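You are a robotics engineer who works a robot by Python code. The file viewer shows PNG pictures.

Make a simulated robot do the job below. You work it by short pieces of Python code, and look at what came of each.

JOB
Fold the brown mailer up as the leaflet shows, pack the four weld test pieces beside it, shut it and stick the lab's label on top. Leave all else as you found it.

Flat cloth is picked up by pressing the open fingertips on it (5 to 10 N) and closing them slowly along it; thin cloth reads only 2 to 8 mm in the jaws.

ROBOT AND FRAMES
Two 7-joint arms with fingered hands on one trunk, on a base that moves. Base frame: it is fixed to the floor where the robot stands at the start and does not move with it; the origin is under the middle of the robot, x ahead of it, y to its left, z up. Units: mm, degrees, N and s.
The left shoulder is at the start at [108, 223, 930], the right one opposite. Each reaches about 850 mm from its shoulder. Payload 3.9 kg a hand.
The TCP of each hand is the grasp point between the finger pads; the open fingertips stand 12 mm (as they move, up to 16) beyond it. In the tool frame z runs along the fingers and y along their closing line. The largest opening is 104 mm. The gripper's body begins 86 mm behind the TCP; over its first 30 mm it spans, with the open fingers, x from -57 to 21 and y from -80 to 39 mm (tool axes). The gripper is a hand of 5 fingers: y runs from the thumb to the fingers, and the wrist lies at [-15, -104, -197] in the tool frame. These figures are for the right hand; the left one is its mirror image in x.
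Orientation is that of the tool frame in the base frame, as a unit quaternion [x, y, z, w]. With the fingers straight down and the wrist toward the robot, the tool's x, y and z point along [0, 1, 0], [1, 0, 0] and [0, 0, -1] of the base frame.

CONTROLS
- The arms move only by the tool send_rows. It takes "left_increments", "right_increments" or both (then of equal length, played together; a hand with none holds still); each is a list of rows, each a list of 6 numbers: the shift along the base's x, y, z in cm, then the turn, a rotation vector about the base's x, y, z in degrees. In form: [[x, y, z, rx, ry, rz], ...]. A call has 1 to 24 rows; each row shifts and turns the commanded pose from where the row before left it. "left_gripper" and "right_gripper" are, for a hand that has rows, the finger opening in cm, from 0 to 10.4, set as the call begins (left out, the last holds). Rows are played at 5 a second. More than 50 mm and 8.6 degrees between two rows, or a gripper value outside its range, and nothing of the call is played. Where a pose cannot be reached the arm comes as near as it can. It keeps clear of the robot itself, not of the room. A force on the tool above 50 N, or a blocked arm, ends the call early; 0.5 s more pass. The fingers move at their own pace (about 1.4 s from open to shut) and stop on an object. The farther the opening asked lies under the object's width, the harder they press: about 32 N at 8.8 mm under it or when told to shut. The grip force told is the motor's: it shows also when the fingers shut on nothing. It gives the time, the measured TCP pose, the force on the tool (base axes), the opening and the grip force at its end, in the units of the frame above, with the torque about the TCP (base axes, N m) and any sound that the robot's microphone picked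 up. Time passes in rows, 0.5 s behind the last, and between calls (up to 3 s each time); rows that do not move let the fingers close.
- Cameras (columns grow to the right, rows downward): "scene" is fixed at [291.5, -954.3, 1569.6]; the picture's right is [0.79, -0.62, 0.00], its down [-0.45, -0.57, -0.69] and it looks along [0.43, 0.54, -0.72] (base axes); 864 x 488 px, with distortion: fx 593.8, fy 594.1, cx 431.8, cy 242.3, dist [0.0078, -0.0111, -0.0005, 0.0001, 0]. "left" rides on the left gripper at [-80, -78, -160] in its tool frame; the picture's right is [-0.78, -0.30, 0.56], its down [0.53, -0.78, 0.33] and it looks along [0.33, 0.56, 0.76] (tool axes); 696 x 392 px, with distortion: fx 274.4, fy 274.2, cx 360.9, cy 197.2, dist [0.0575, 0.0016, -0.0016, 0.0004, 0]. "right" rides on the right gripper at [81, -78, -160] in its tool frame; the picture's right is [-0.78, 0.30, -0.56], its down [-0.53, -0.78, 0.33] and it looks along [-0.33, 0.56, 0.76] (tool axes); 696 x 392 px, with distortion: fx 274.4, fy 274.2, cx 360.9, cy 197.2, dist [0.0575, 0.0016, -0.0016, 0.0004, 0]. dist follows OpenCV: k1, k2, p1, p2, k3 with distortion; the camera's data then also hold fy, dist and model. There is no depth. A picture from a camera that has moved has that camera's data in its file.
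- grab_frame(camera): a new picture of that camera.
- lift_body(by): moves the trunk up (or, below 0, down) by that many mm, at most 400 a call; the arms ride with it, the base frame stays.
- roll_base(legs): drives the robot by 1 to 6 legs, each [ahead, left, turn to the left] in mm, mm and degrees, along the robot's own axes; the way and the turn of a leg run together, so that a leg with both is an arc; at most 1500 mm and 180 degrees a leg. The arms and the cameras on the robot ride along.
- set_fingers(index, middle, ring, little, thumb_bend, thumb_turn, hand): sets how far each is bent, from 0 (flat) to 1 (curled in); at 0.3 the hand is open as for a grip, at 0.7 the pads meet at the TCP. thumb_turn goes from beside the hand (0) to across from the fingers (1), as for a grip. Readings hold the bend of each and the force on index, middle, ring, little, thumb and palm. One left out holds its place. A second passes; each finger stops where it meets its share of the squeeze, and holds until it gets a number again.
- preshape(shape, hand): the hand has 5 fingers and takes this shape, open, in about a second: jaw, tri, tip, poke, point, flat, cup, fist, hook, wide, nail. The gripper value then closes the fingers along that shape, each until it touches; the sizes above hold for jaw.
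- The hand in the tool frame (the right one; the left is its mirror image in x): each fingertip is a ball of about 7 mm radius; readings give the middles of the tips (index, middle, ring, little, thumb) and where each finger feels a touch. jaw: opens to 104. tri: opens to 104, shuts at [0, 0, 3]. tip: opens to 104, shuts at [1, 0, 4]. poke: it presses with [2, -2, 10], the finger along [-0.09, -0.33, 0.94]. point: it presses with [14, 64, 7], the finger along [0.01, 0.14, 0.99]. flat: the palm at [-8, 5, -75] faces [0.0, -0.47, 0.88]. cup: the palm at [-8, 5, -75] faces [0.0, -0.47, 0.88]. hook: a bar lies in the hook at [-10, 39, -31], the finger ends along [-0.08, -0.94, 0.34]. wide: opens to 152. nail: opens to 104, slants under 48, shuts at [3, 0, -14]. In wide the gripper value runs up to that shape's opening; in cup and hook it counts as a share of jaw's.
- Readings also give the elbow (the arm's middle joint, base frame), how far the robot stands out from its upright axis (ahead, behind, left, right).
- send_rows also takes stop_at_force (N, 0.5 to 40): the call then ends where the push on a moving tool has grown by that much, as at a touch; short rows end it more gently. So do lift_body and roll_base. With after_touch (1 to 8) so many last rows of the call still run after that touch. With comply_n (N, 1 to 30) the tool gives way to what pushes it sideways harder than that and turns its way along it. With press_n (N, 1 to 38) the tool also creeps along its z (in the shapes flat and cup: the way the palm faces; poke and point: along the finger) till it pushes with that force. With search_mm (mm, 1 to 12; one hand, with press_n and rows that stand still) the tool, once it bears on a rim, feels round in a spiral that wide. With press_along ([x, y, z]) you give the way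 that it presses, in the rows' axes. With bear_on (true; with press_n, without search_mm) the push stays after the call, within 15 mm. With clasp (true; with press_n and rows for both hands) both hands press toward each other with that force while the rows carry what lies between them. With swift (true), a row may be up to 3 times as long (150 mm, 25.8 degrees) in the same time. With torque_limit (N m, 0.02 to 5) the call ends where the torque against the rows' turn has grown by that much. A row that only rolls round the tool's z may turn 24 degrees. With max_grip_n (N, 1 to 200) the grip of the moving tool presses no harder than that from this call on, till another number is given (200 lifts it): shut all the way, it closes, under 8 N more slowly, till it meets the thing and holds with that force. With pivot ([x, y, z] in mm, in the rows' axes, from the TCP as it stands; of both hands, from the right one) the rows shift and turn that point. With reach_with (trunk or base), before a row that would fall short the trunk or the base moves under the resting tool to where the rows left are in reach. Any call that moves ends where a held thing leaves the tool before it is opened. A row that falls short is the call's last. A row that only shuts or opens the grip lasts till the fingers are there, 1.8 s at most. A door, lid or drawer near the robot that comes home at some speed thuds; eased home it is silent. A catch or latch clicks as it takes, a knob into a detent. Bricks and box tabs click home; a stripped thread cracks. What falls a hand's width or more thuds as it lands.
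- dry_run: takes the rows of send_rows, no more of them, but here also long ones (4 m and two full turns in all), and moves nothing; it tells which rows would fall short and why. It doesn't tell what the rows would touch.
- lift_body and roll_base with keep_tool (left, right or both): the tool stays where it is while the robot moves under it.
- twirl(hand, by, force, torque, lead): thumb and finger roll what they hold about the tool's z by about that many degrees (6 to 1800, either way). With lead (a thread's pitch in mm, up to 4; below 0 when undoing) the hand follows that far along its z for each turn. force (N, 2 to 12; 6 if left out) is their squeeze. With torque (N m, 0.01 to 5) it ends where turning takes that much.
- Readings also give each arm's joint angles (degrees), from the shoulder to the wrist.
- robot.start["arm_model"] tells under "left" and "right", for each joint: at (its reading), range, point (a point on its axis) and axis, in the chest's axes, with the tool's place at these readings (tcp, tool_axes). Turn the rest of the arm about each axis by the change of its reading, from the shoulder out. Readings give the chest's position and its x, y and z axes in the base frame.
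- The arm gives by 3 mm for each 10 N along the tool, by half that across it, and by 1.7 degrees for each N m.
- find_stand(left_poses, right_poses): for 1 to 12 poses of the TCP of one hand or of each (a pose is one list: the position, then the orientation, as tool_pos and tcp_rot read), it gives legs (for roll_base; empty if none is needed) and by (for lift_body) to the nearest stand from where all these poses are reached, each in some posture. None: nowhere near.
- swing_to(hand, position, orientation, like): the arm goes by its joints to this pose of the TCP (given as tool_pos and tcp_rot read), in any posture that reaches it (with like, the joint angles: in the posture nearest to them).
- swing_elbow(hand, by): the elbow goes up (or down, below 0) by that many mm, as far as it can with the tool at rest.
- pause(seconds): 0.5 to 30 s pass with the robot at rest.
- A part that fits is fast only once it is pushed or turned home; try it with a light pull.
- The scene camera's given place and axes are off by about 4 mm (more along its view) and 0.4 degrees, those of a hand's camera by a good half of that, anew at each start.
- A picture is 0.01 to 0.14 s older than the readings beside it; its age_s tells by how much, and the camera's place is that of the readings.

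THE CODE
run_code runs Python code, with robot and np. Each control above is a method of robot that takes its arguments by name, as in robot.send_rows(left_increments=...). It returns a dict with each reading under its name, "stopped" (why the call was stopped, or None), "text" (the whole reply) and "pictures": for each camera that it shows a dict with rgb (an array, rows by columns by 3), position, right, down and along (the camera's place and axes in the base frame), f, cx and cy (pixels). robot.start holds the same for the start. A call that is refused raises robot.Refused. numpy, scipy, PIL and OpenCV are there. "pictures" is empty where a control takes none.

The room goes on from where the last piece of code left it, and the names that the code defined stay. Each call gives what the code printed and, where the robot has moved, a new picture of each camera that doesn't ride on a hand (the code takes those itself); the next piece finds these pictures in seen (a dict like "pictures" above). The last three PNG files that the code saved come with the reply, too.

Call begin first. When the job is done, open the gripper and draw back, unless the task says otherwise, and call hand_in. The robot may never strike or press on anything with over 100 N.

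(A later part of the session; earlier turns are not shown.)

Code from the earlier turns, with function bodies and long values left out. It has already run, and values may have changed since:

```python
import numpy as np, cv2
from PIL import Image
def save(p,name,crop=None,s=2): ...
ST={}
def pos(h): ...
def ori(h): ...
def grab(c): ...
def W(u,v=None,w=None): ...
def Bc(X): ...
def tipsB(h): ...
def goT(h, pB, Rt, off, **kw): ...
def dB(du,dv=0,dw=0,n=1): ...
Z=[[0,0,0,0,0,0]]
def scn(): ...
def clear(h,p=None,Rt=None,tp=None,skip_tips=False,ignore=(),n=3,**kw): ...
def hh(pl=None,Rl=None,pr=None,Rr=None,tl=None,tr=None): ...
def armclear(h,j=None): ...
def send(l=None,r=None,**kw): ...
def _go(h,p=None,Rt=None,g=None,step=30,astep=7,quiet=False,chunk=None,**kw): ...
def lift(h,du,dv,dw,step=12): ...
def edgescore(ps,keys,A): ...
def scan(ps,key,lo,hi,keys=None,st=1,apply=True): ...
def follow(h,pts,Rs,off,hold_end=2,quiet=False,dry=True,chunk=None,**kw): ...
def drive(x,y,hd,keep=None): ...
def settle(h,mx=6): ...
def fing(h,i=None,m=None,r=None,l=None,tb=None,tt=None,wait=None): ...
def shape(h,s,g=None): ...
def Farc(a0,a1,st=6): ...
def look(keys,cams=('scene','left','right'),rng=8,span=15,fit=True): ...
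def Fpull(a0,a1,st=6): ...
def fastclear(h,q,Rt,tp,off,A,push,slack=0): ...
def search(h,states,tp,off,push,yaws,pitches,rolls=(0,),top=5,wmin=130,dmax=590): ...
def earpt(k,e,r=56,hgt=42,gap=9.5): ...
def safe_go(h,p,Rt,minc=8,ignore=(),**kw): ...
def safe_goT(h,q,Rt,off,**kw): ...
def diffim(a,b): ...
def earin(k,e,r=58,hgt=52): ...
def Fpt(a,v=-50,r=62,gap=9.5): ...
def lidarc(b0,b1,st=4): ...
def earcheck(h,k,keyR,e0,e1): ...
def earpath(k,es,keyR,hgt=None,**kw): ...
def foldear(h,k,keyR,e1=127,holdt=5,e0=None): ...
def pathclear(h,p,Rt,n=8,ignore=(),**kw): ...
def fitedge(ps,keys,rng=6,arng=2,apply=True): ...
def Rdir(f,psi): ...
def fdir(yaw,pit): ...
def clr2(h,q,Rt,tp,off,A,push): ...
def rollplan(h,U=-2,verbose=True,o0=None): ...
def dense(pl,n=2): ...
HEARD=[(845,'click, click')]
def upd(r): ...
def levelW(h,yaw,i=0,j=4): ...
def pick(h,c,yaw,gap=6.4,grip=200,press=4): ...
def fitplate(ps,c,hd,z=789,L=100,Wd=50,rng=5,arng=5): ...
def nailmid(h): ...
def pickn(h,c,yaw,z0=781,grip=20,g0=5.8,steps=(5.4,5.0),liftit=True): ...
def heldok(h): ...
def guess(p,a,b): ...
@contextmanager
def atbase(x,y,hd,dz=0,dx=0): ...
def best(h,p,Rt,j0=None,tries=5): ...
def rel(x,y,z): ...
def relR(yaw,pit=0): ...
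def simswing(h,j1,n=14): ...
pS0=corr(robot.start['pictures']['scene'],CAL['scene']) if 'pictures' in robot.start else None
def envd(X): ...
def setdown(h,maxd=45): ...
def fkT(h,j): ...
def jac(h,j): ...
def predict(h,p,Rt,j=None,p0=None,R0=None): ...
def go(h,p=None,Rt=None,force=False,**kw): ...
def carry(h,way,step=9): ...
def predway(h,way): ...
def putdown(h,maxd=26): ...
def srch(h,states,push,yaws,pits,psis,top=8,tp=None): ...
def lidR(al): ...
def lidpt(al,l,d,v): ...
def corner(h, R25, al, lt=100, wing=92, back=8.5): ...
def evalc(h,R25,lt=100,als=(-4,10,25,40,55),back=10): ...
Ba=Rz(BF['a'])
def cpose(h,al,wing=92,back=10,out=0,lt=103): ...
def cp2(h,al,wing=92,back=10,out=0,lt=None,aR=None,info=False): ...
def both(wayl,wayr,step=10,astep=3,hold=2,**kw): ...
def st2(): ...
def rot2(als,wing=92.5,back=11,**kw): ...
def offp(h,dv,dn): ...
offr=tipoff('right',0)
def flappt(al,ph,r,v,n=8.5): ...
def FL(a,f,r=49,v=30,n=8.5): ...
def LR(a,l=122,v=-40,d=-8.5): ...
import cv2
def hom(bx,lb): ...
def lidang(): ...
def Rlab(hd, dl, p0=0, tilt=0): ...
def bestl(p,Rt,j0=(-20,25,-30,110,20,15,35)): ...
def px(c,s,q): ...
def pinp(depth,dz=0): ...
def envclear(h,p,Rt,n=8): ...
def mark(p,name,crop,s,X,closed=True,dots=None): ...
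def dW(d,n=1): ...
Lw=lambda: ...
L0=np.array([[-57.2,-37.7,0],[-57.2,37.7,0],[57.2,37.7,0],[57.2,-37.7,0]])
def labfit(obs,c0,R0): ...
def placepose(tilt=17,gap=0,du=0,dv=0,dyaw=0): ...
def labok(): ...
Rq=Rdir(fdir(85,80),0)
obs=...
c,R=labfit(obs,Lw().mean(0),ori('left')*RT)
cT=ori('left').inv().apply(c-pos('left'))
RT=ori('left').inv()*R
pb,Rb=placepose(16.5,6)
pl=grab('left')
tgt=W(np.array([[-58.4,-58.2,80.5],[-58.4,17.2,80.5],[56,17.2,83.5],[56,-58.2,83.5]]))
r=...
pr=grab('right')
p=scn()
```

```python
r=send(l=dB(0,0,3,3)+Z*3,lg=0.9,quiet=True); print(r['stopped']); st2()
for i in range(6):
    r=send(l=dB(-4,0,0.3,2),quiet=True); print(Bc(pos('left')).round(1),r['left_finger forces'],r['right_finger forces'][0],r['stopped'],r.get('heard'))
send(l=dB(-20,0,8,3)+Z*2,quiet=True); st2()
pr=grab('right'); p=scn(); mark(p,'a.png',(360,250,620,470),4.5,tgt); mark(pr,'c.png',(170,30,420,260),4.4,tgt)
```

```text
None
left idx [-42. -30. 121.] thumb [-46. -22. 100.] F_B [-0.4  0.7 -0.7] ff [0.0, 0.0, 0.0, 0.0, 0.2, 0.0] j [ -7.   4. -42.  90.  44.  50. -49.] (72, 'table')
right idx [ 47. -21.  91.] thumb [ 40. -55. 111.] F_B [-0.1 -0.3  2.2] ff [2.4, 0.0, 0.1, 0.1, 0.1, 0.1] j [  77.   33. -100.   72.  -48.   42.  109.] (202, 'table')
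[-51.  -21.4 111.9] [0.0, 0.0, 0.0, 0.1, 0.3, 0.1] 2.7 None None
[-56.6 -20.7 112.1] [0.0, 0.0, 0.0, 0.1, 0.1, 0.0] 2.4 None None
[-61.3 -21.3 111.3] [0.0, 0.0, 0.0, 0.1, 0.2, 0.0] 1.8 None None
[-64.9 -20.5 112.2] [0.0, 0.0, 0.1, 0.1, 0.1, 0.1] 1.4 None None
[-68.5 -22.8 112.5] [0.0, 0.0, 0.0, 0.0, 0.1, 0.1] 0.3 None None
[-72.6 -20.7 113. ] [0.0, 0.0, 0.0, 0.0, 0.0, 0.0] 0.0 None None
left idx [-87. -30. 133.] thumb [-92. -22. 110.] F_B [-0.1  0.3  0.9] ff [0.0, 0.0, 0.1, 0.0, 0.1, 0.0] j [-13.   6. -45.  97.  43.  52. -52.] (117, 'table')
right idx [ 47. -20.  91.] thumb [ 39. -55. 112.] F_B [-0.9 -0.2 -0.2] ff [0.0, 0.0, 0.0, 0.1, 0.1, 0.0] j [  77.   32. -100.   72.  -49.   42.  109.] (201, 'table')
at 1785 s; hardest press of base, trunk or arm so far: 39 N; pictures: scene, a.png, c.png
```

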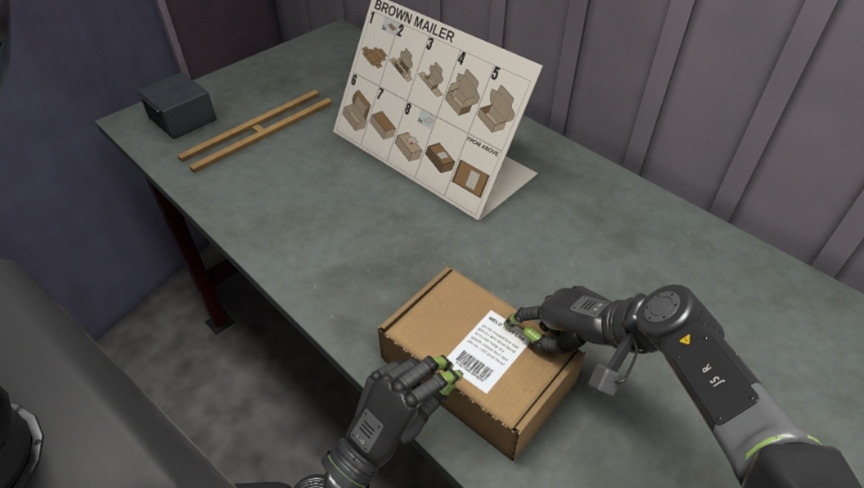

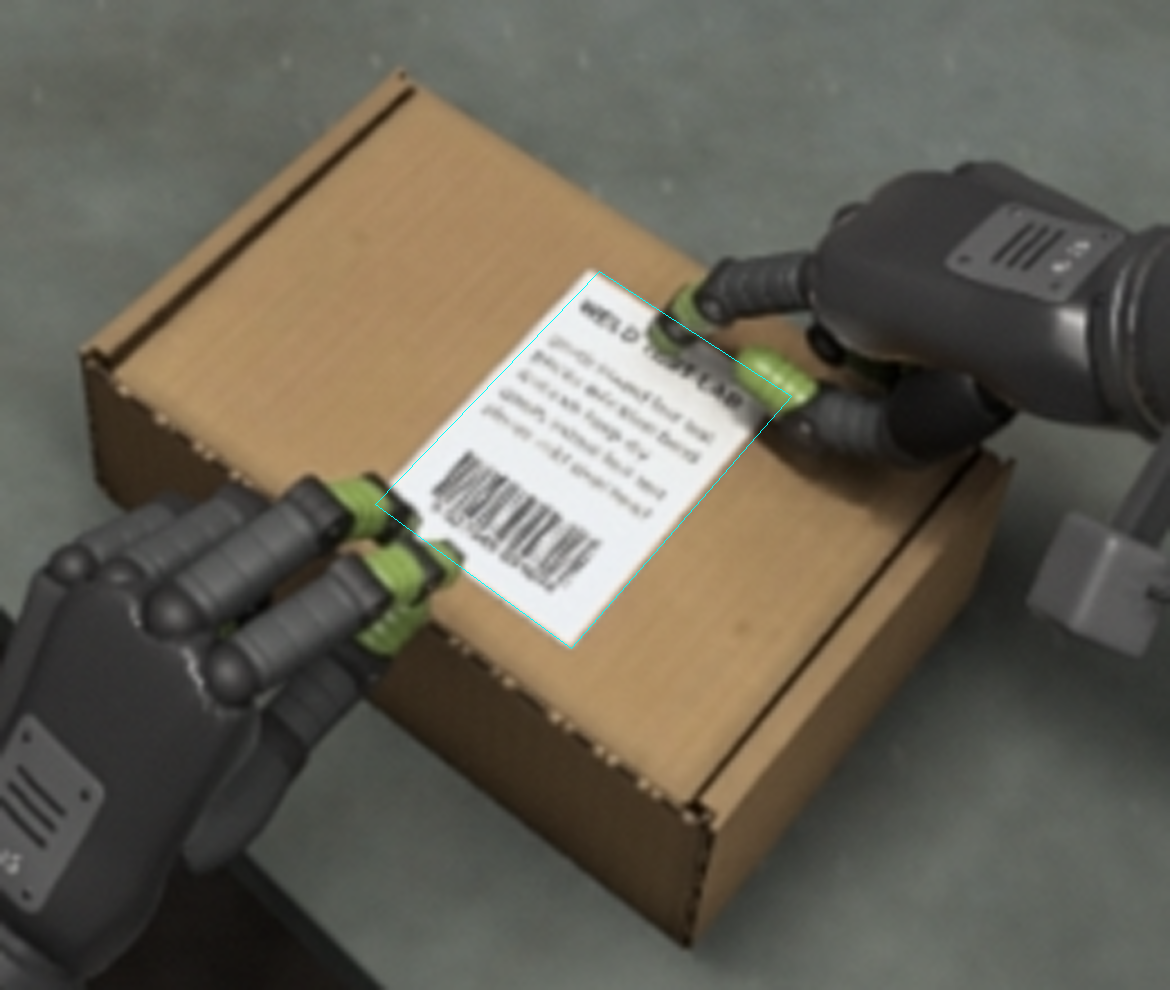

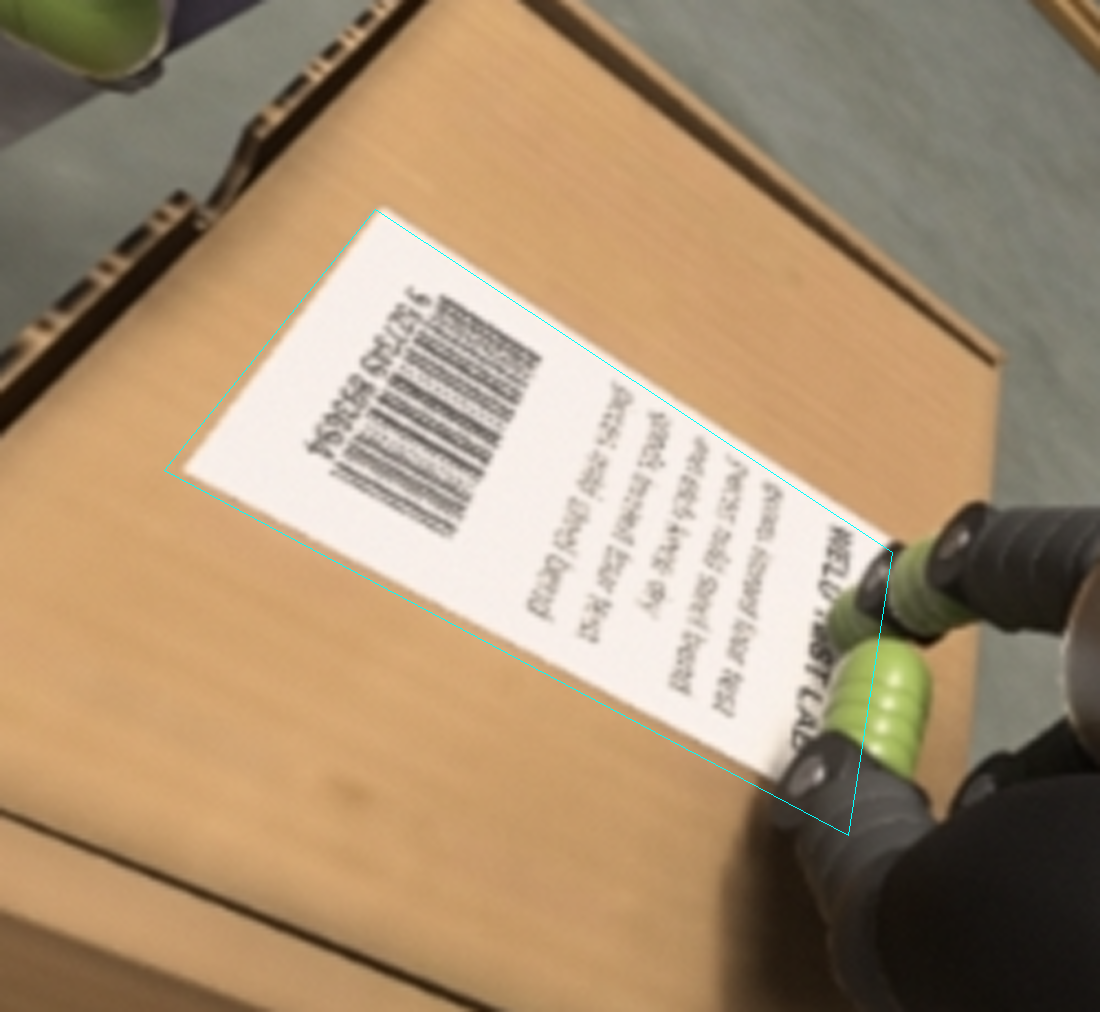

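```python
send(l=dB(-25,20,25,3),quiet=True); go('left',W([-110,170,190]),ori('left'),quiet=True)
def dab(u,v,f=9,rows=12,Rt=None):
    Rt=Rq if Rt is None else Rt
    lift('right',0,0,max(0,104-tipsB('right')[0][2]),step=8)
    goT('right',[u,v,101],Rt,offr,step=20,quiet=True)
    r=send(r=dB(0,0,-18,9),stop_at_force=2,quiet=True)
    r=send(r=Z*rows,press_n=f,press_along=[0,0,-1],quiet=True)
    print((u,v),tipsB('right')[0].round(1),np.round(r.get('right_mean force',r['right_force']),1),r['right_finger forces'],r['stopped'],r.get('heard'))
dab(0,-20,10,16)
for u,v in((44,4),(44,-45),(0,-46),(-46,-45),(-46,4),(0,5)): dab(u,v)
lift('right',0,0,30,step=8); print(HEARD[-3:])
pr=grab('right'); p=scn(); mark(p,'a.png',(360,250,620,470),4.5,tgt); save(pr,'c.png',None,1.6)
```

```text
(0, -20) [  0.4 -20.7  85.1] [-0.4 -1.3  8.6] [9.2, 0.1, 0.0, 0.0, 0.1, 0.0] None None
(44, 4) [43.2  6.  86.5] [ 0.1 -0.9  7.3] [9.5, 0.0, 0.0, 0.0, 0.1, 0.0] None None
(44, -45) [ 44.3 -42.8  86.1] [-0.  -2.6  7.2] [9.1, 0.0, 0.1, 0.0, 0.1, 0.0] None None
(0, -46) [  2.2 -46.1  84.8] [-0.2 -2.6  7.6] [9.6, 0.1, 0.0, 0.0, 0.0, 0.1] None None
(-46, -45) [-48.  -43.8  82.8] [ 0.1 -2.   7.6] [9.2, 0.0, 0.0, 0.1, 0.0, 0.1] None None
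(-46, 4) [-46.2   6.3  82.9] [ 0.  -1.5  7.3] [11.0, 0.0, 0.0, 0.1, 0.1, 0.1] None None
(0, 5) [ 0.1  6.4 85.4] [-0.2 -1.8  7.6] [9.4, 0.0, 0.0, 0.0, 0.1, 0.0] None None
[(845, 'click, click'), (916.2, 'heard: click, click')]
at 1846 s; hardest press of base, trunk or arm so far: 39 N; pictures: scene, a.png, c.png
```

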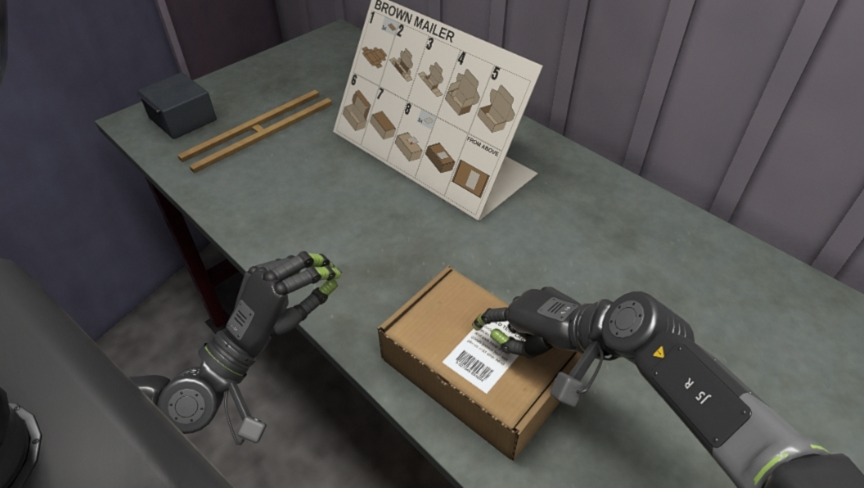

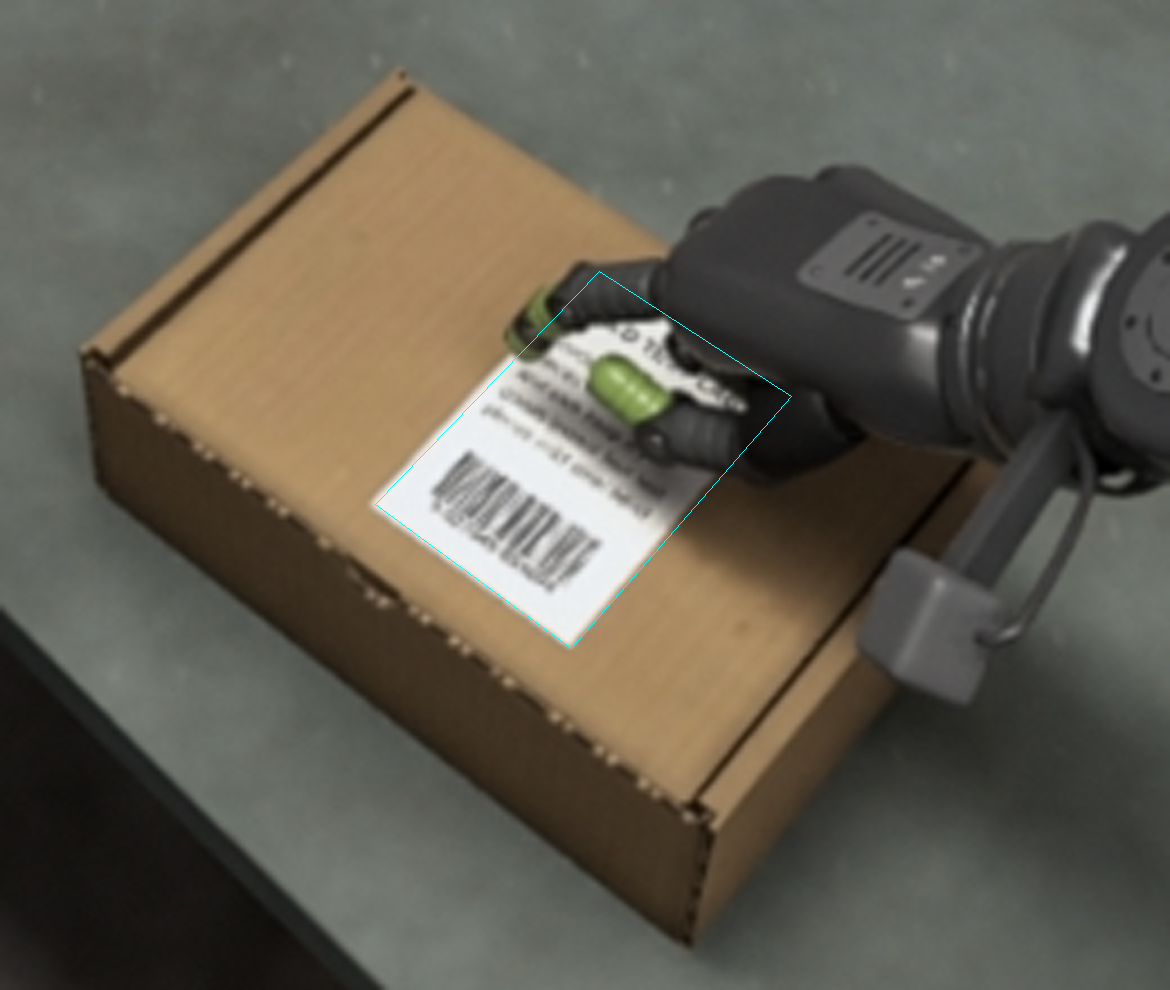

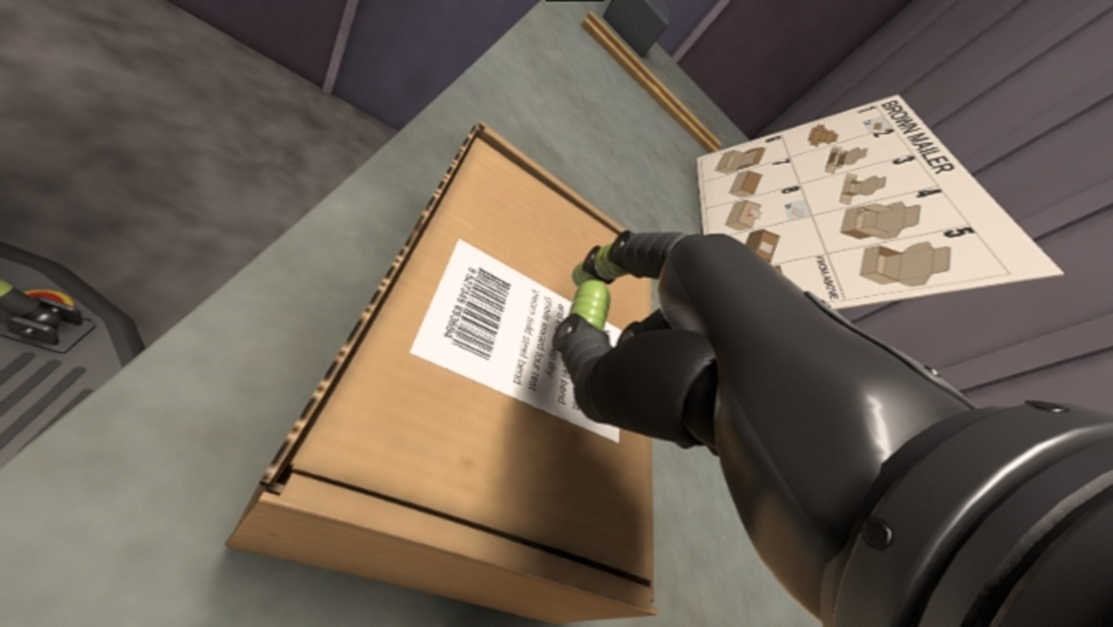

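```python
p0_=scn(); pose0=(pos('right'),ori('right')); pr0=grab('right')
goT('right',[-5,-15,101],Rq,offr,step=20,quiet=True)
r=send(r=dB(0,0,-18,9),stop_at_force=1.5,quiet=True)
r=send(r=Z*4,press_n=2.5,press_along=[0,0,-1],quiet=True); print(tipsB('right')[0].round(1),r['right_finger forces'])
for i in range(3):
    r=send(r=dB(4,0,0,4),press_n=2.5,press_along=[0,0,-1],quiet=True); print(tipsB('right')[0].round(1),Ba.inv().apply(r['right_force']).round(1),r['right_finger forces'],r['stopped'])
lift('right',0,0,20,step=6); go('right',*pose0,quiet=True)
p=scn(); pr=grab('right'); mark(p,'a.png',(360,250,620,470),4.5,tgt)
d=np.abs(p['rgb'].astype(int)-p0_['rgb']).max(2)[250:470,360:620]; Image.fromarray(cv2.resize(np.clip(d*4,0,255).astype('u1'),None,fx=4,fy=4)).save('b.png')
```

```text
[ -4.2 -13.6  84.7] [2.4, 0.0, 0.2, 0.0, 0.1, 0.0]
[ -1.5 -14.3  85.7] [-1.7 -0.3  2.3] [2.2, 0.1, 0.0, 0.0, 0.0, 0.0] None
[  2.9 -13.   86.7] [-1.6 -0.8  2.8] [3.0, 0.1, 0.1, 0.0, 0.1, 0.0] None
[  7.5 -12.7  87.2] [-2.1 -1.3  3. ] [3.3, 0.1, 0.1, 0.0, 0.1, 0.0] None
at 1855 s; hardest press of base, trunk or arm so far: 39 N; pictures: scene, a.png, b.png
```

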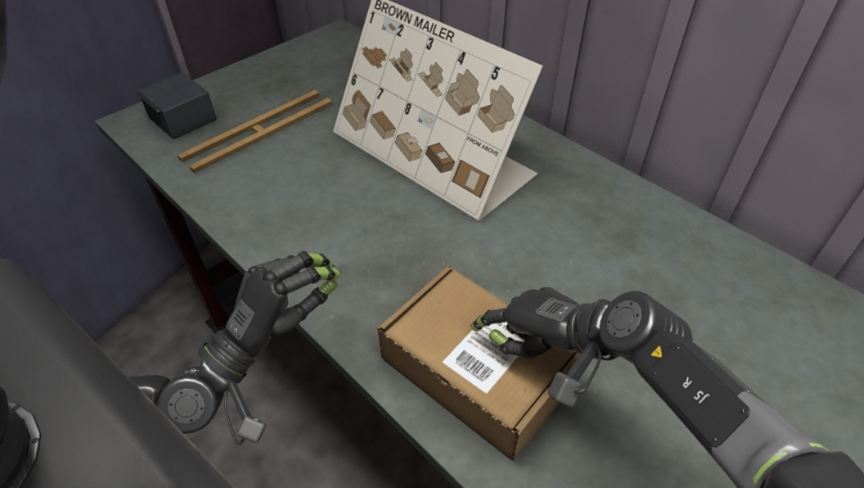

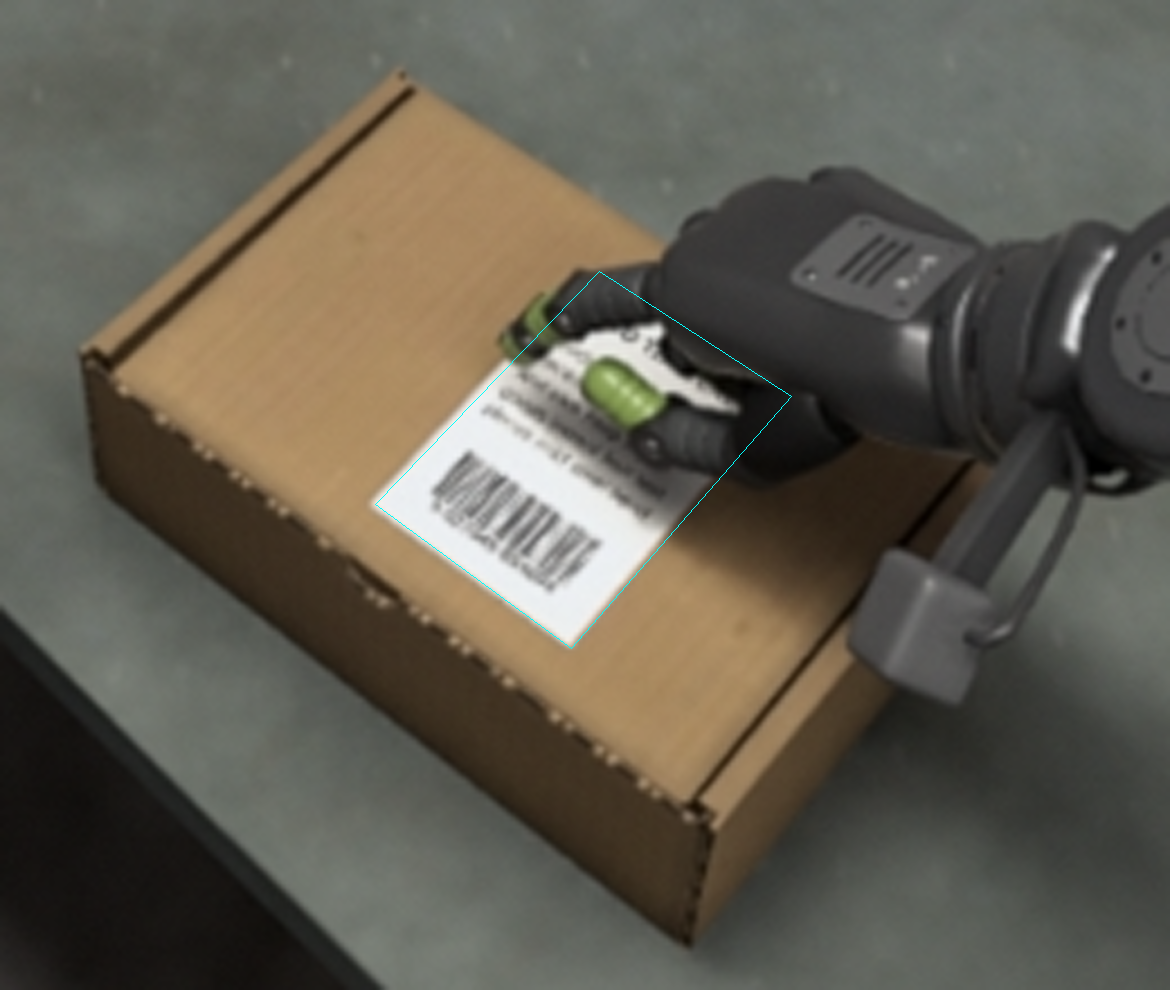

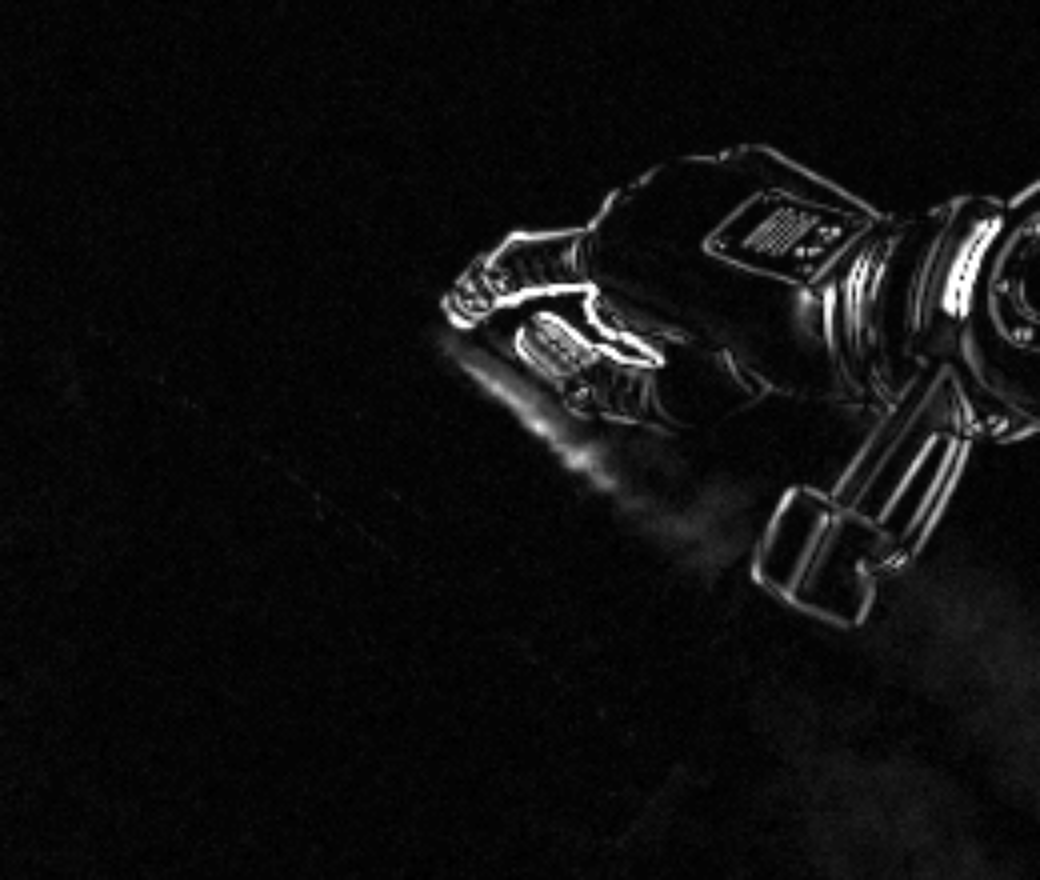

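```python
lift('right',0,0,110,step=15)
safe_go('right',W([-90,-210,250]),Rq)
safe_go('left',W([-110,250,240]),ori('left'),ignore=('table',))
shape('left','jaw',10.4); shape('right','jaw',10.4); st2()
print(clear('left',ignore=('table',)),clear('right'))
pA=scn(); upd(robot.pause(seconds=30)); p=scn()
scan([p],'lid',80,98,['lid'],st=.5)
print('change in 30 s over the box',np.abs(cv2.GaussianBlur(p['rgb'].astype('f4')-pA['rgb'],(0,0),1))[260:465,370:595].max())
Image.fromarray(np.vstack([pS0['rgb'],p['rgb']])).save('a.png')
d=np.abs(p['rgb'].astype(int)-pS0['rgb']).max(2); Image.fromarray(np.clip(d*3,0,255).astype('u1')).save('b.png')
pr=grab('right'); save(pr,'c.png',None,1.6); print(ST['text'][-300:])
```

```text
left idx [-95. 245. 296.] thumb [-119.  246.  180.] F_B [-0.8  0.1  0.5] ff [0.0, 0.1, 0.1, 0.0, 0.0, 0.0] j [-34.  50. -12. 131.  71.  49. -41.] (213, 'table')
right idx [ -89. -156.  255.] thumb [ -96. -270.  238.] F_B [-0.1 -0.6  0.1] ff [0.0, 0.0, 0.0, 0.0, 0.0, 0.0] j [ 100.   72. -102.  115.  -52.   53.  126.] (225, 'machines')
[(154, 'oL', 'ttip'), (155, 'bL', 'ttip'), (156, 'F', 'ttip')] [(168, 'bR', 'tip'), (168, 'oR', 'tip'), (170, 'F', 'tip')]
lid 95.0 score 0.83 next 0.67
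change in 30 s over the box 84.26249
up): [-330.0, 61.0]
robot x, y, heading: [187.7, -726.3, 12.2]
stands out: [430.0, 350.0, 552.0, 598.0]
chest position: [161.6, -734.4, 1215.0]
chest axes: [[0.9768, 0.2138, -0.0143], [-0.2138, 0.9769, 0.0002], [0.014, 0.0029, 0.9999]]
hardest press of base, trunk or arm so far: 39 N
stops so far: 4
at 1901 s; hardest press of base, trunk or arm so far: 39 N; pictures: scene, a.png, b.png, c.png
```

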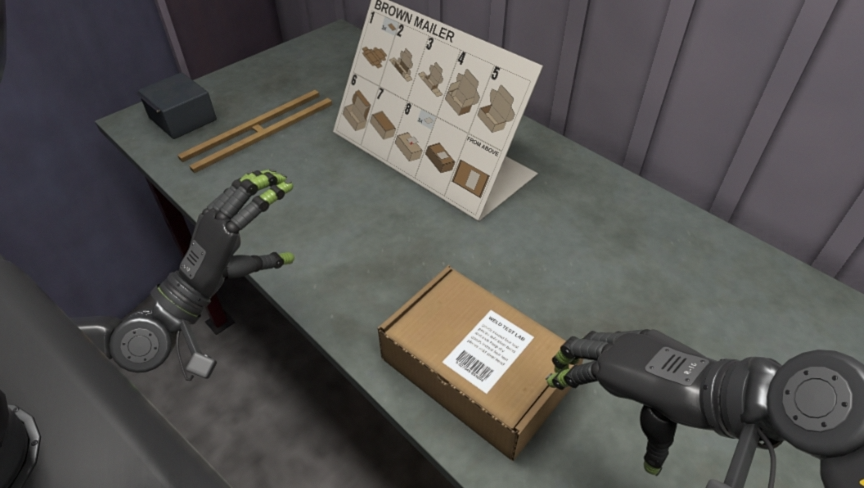

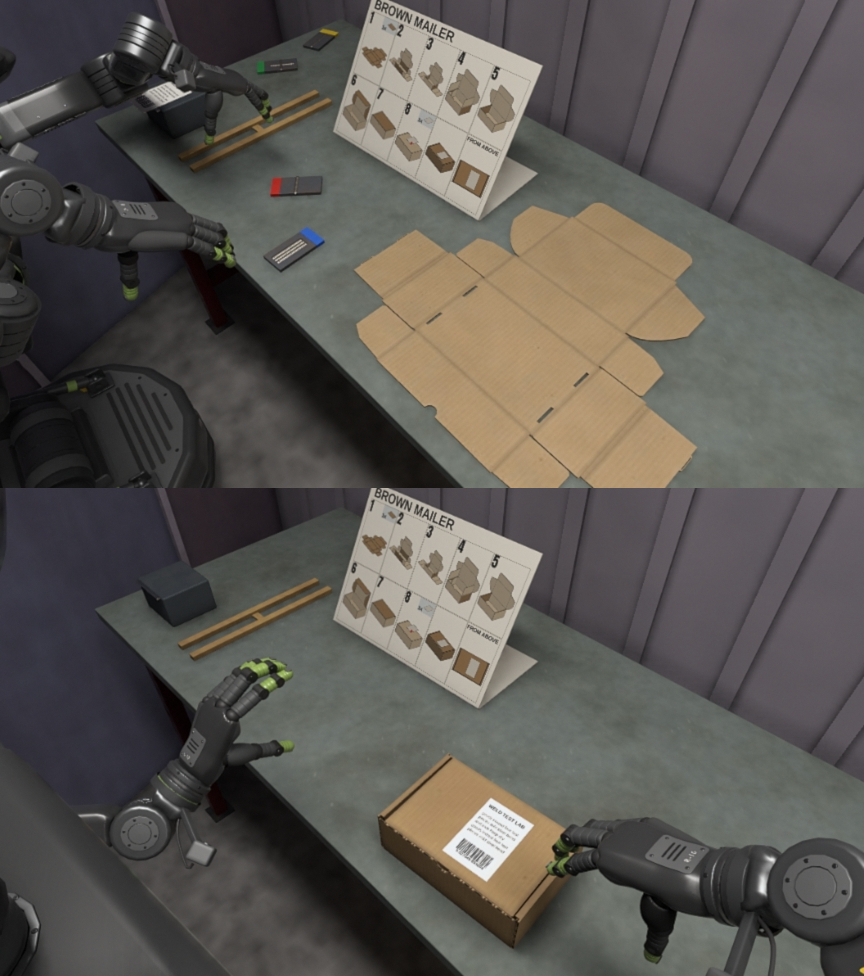

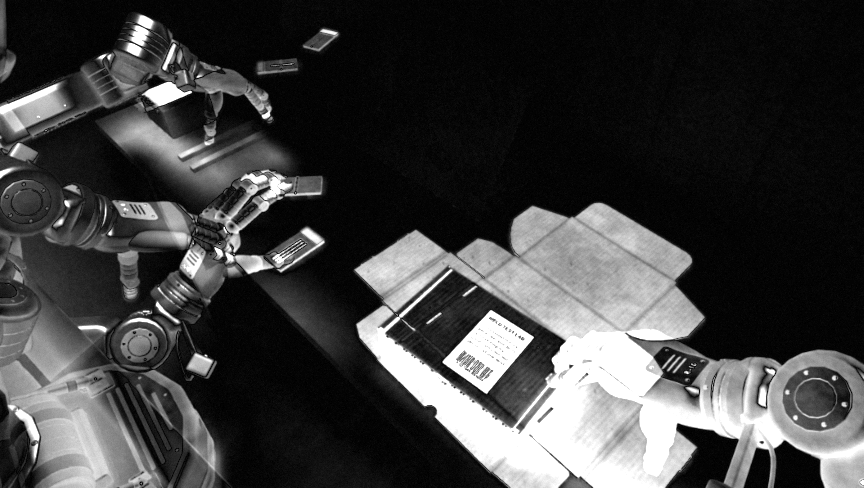

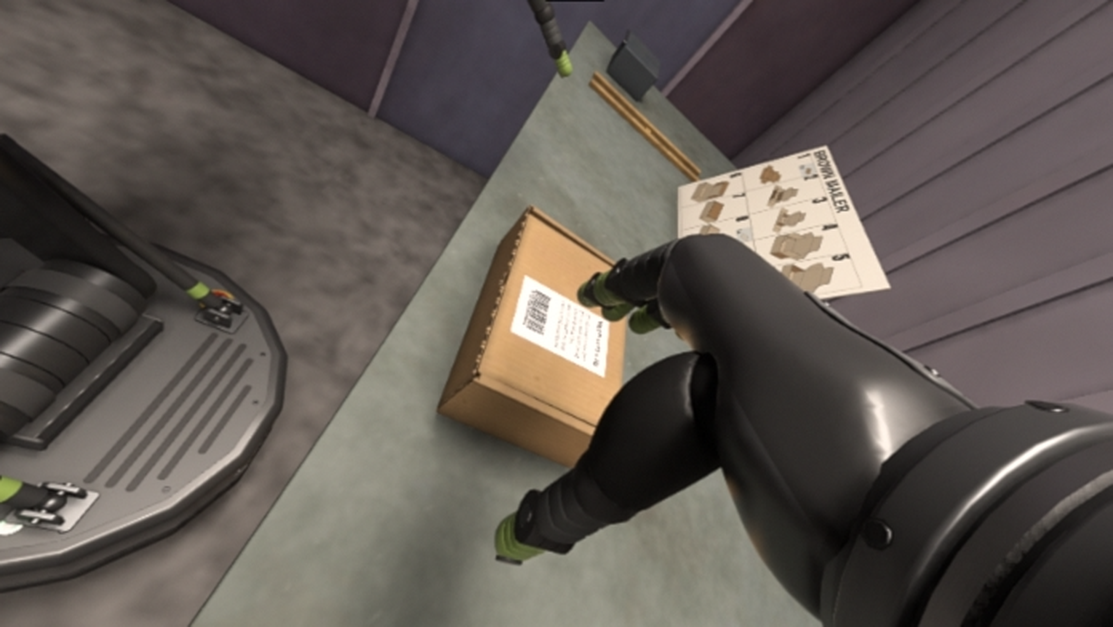

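```python
pt=W([-90,-330,270]); predway('right',[(pt,ori('right'))]); safe_go('right',pt,ori('right')); upd(robot.pause(seconds=2))
pA=scn(); upd(robot.pause(seconds=20)); p=scn()
D=np.abs(cv2.GaussianBlur(p['rgb'].astype('f4')-pA['rgb'],(0,0),1)).max(2); print('change in 20 s over the box',D[260:465,370:590].max().round(1))
D=np.abs(cv2.GaussianBlur(p['rgb'].astype('f4')-p0_['rgb'],(0,0),1)).max(2); print('since pressing: barcode',D[350:392,445:495].max().round(1),'left front corner',D[315:345,375:410].max().round(1))
mark(p,'a.png',(360,250,620,470),4.5,tgt); st2()
```

```text
(39, 4) (149, 'machines') [ 102.   83. -100.  105.  -45.   71.  110.] [  373. -1245.  1223.] 422
change in 20 s over the box 2.0
since pressing: barcode 118.1 left front corner 2.3
left idx [-94. 244. 297.] thumb [-119.  245.  181.] F_B [-0.4 -0.5 -1. ] ff [0.0, 0.0, 0.0, 0.1, 0.1, 0.0] j [-34.  50. -12. 131.  71.  49. -41.] (213, 'table')
right idx [ -93. -274.  275.] thumb [ -98. -389.  257.] F_B [-0.2  0.4 -0.3] ff [0.0, 0.0, 0.0, 0.0, 0.0, 0.0] j [100.  83. -97. 104. -45.  71. 110.] (148, 'machines')
at 1927 s; hardest press of base, trunk or arm so far: 39 N; pictures: scene, a.png
```

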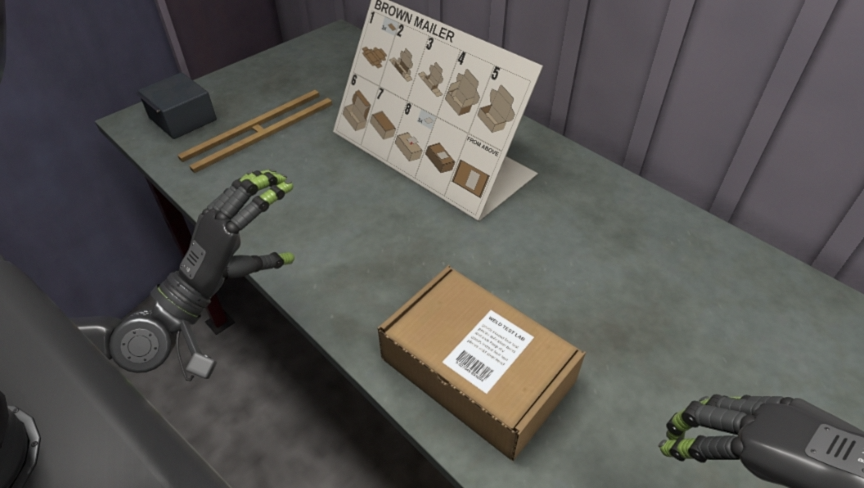

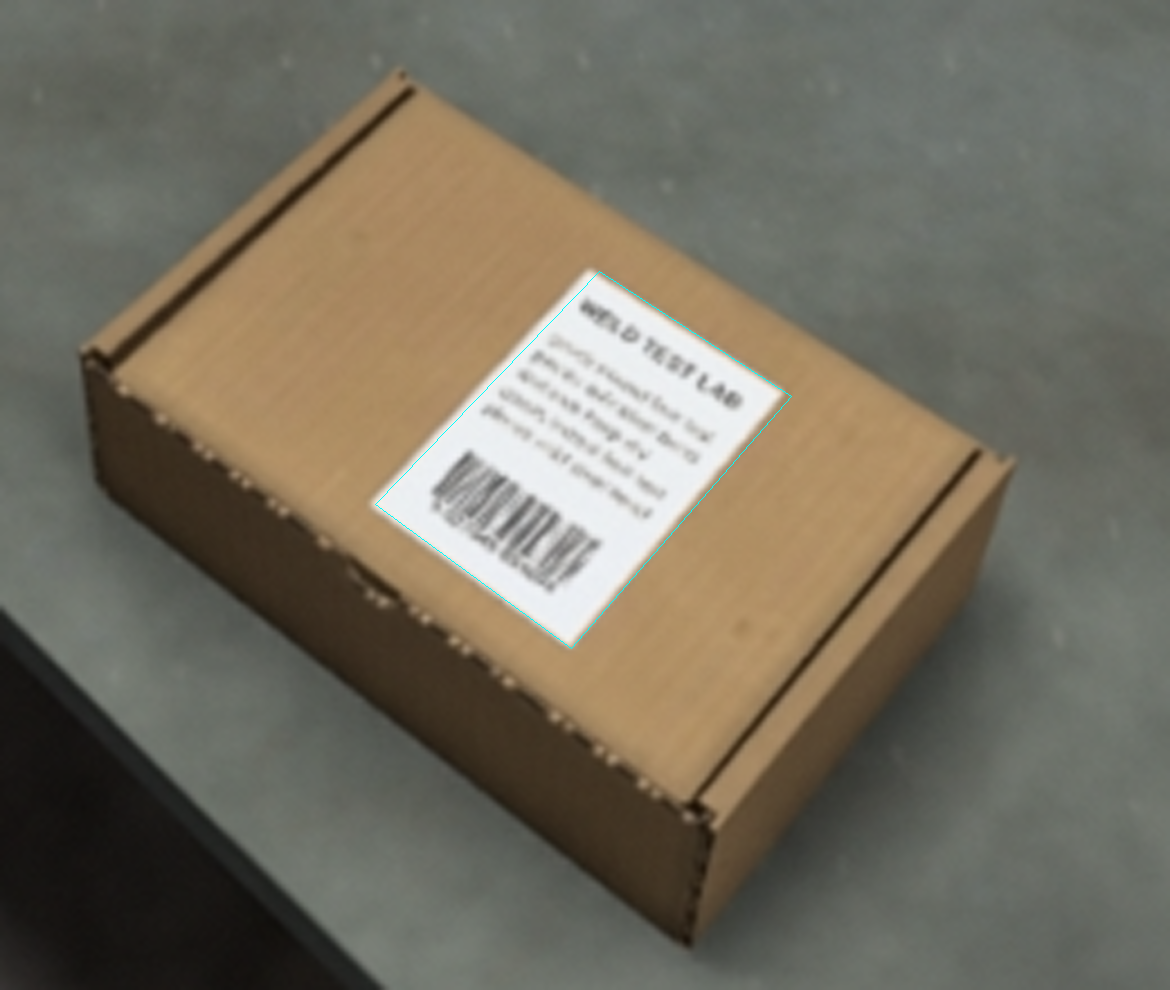

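Request:
hand_in()

```text
Handed in.
```

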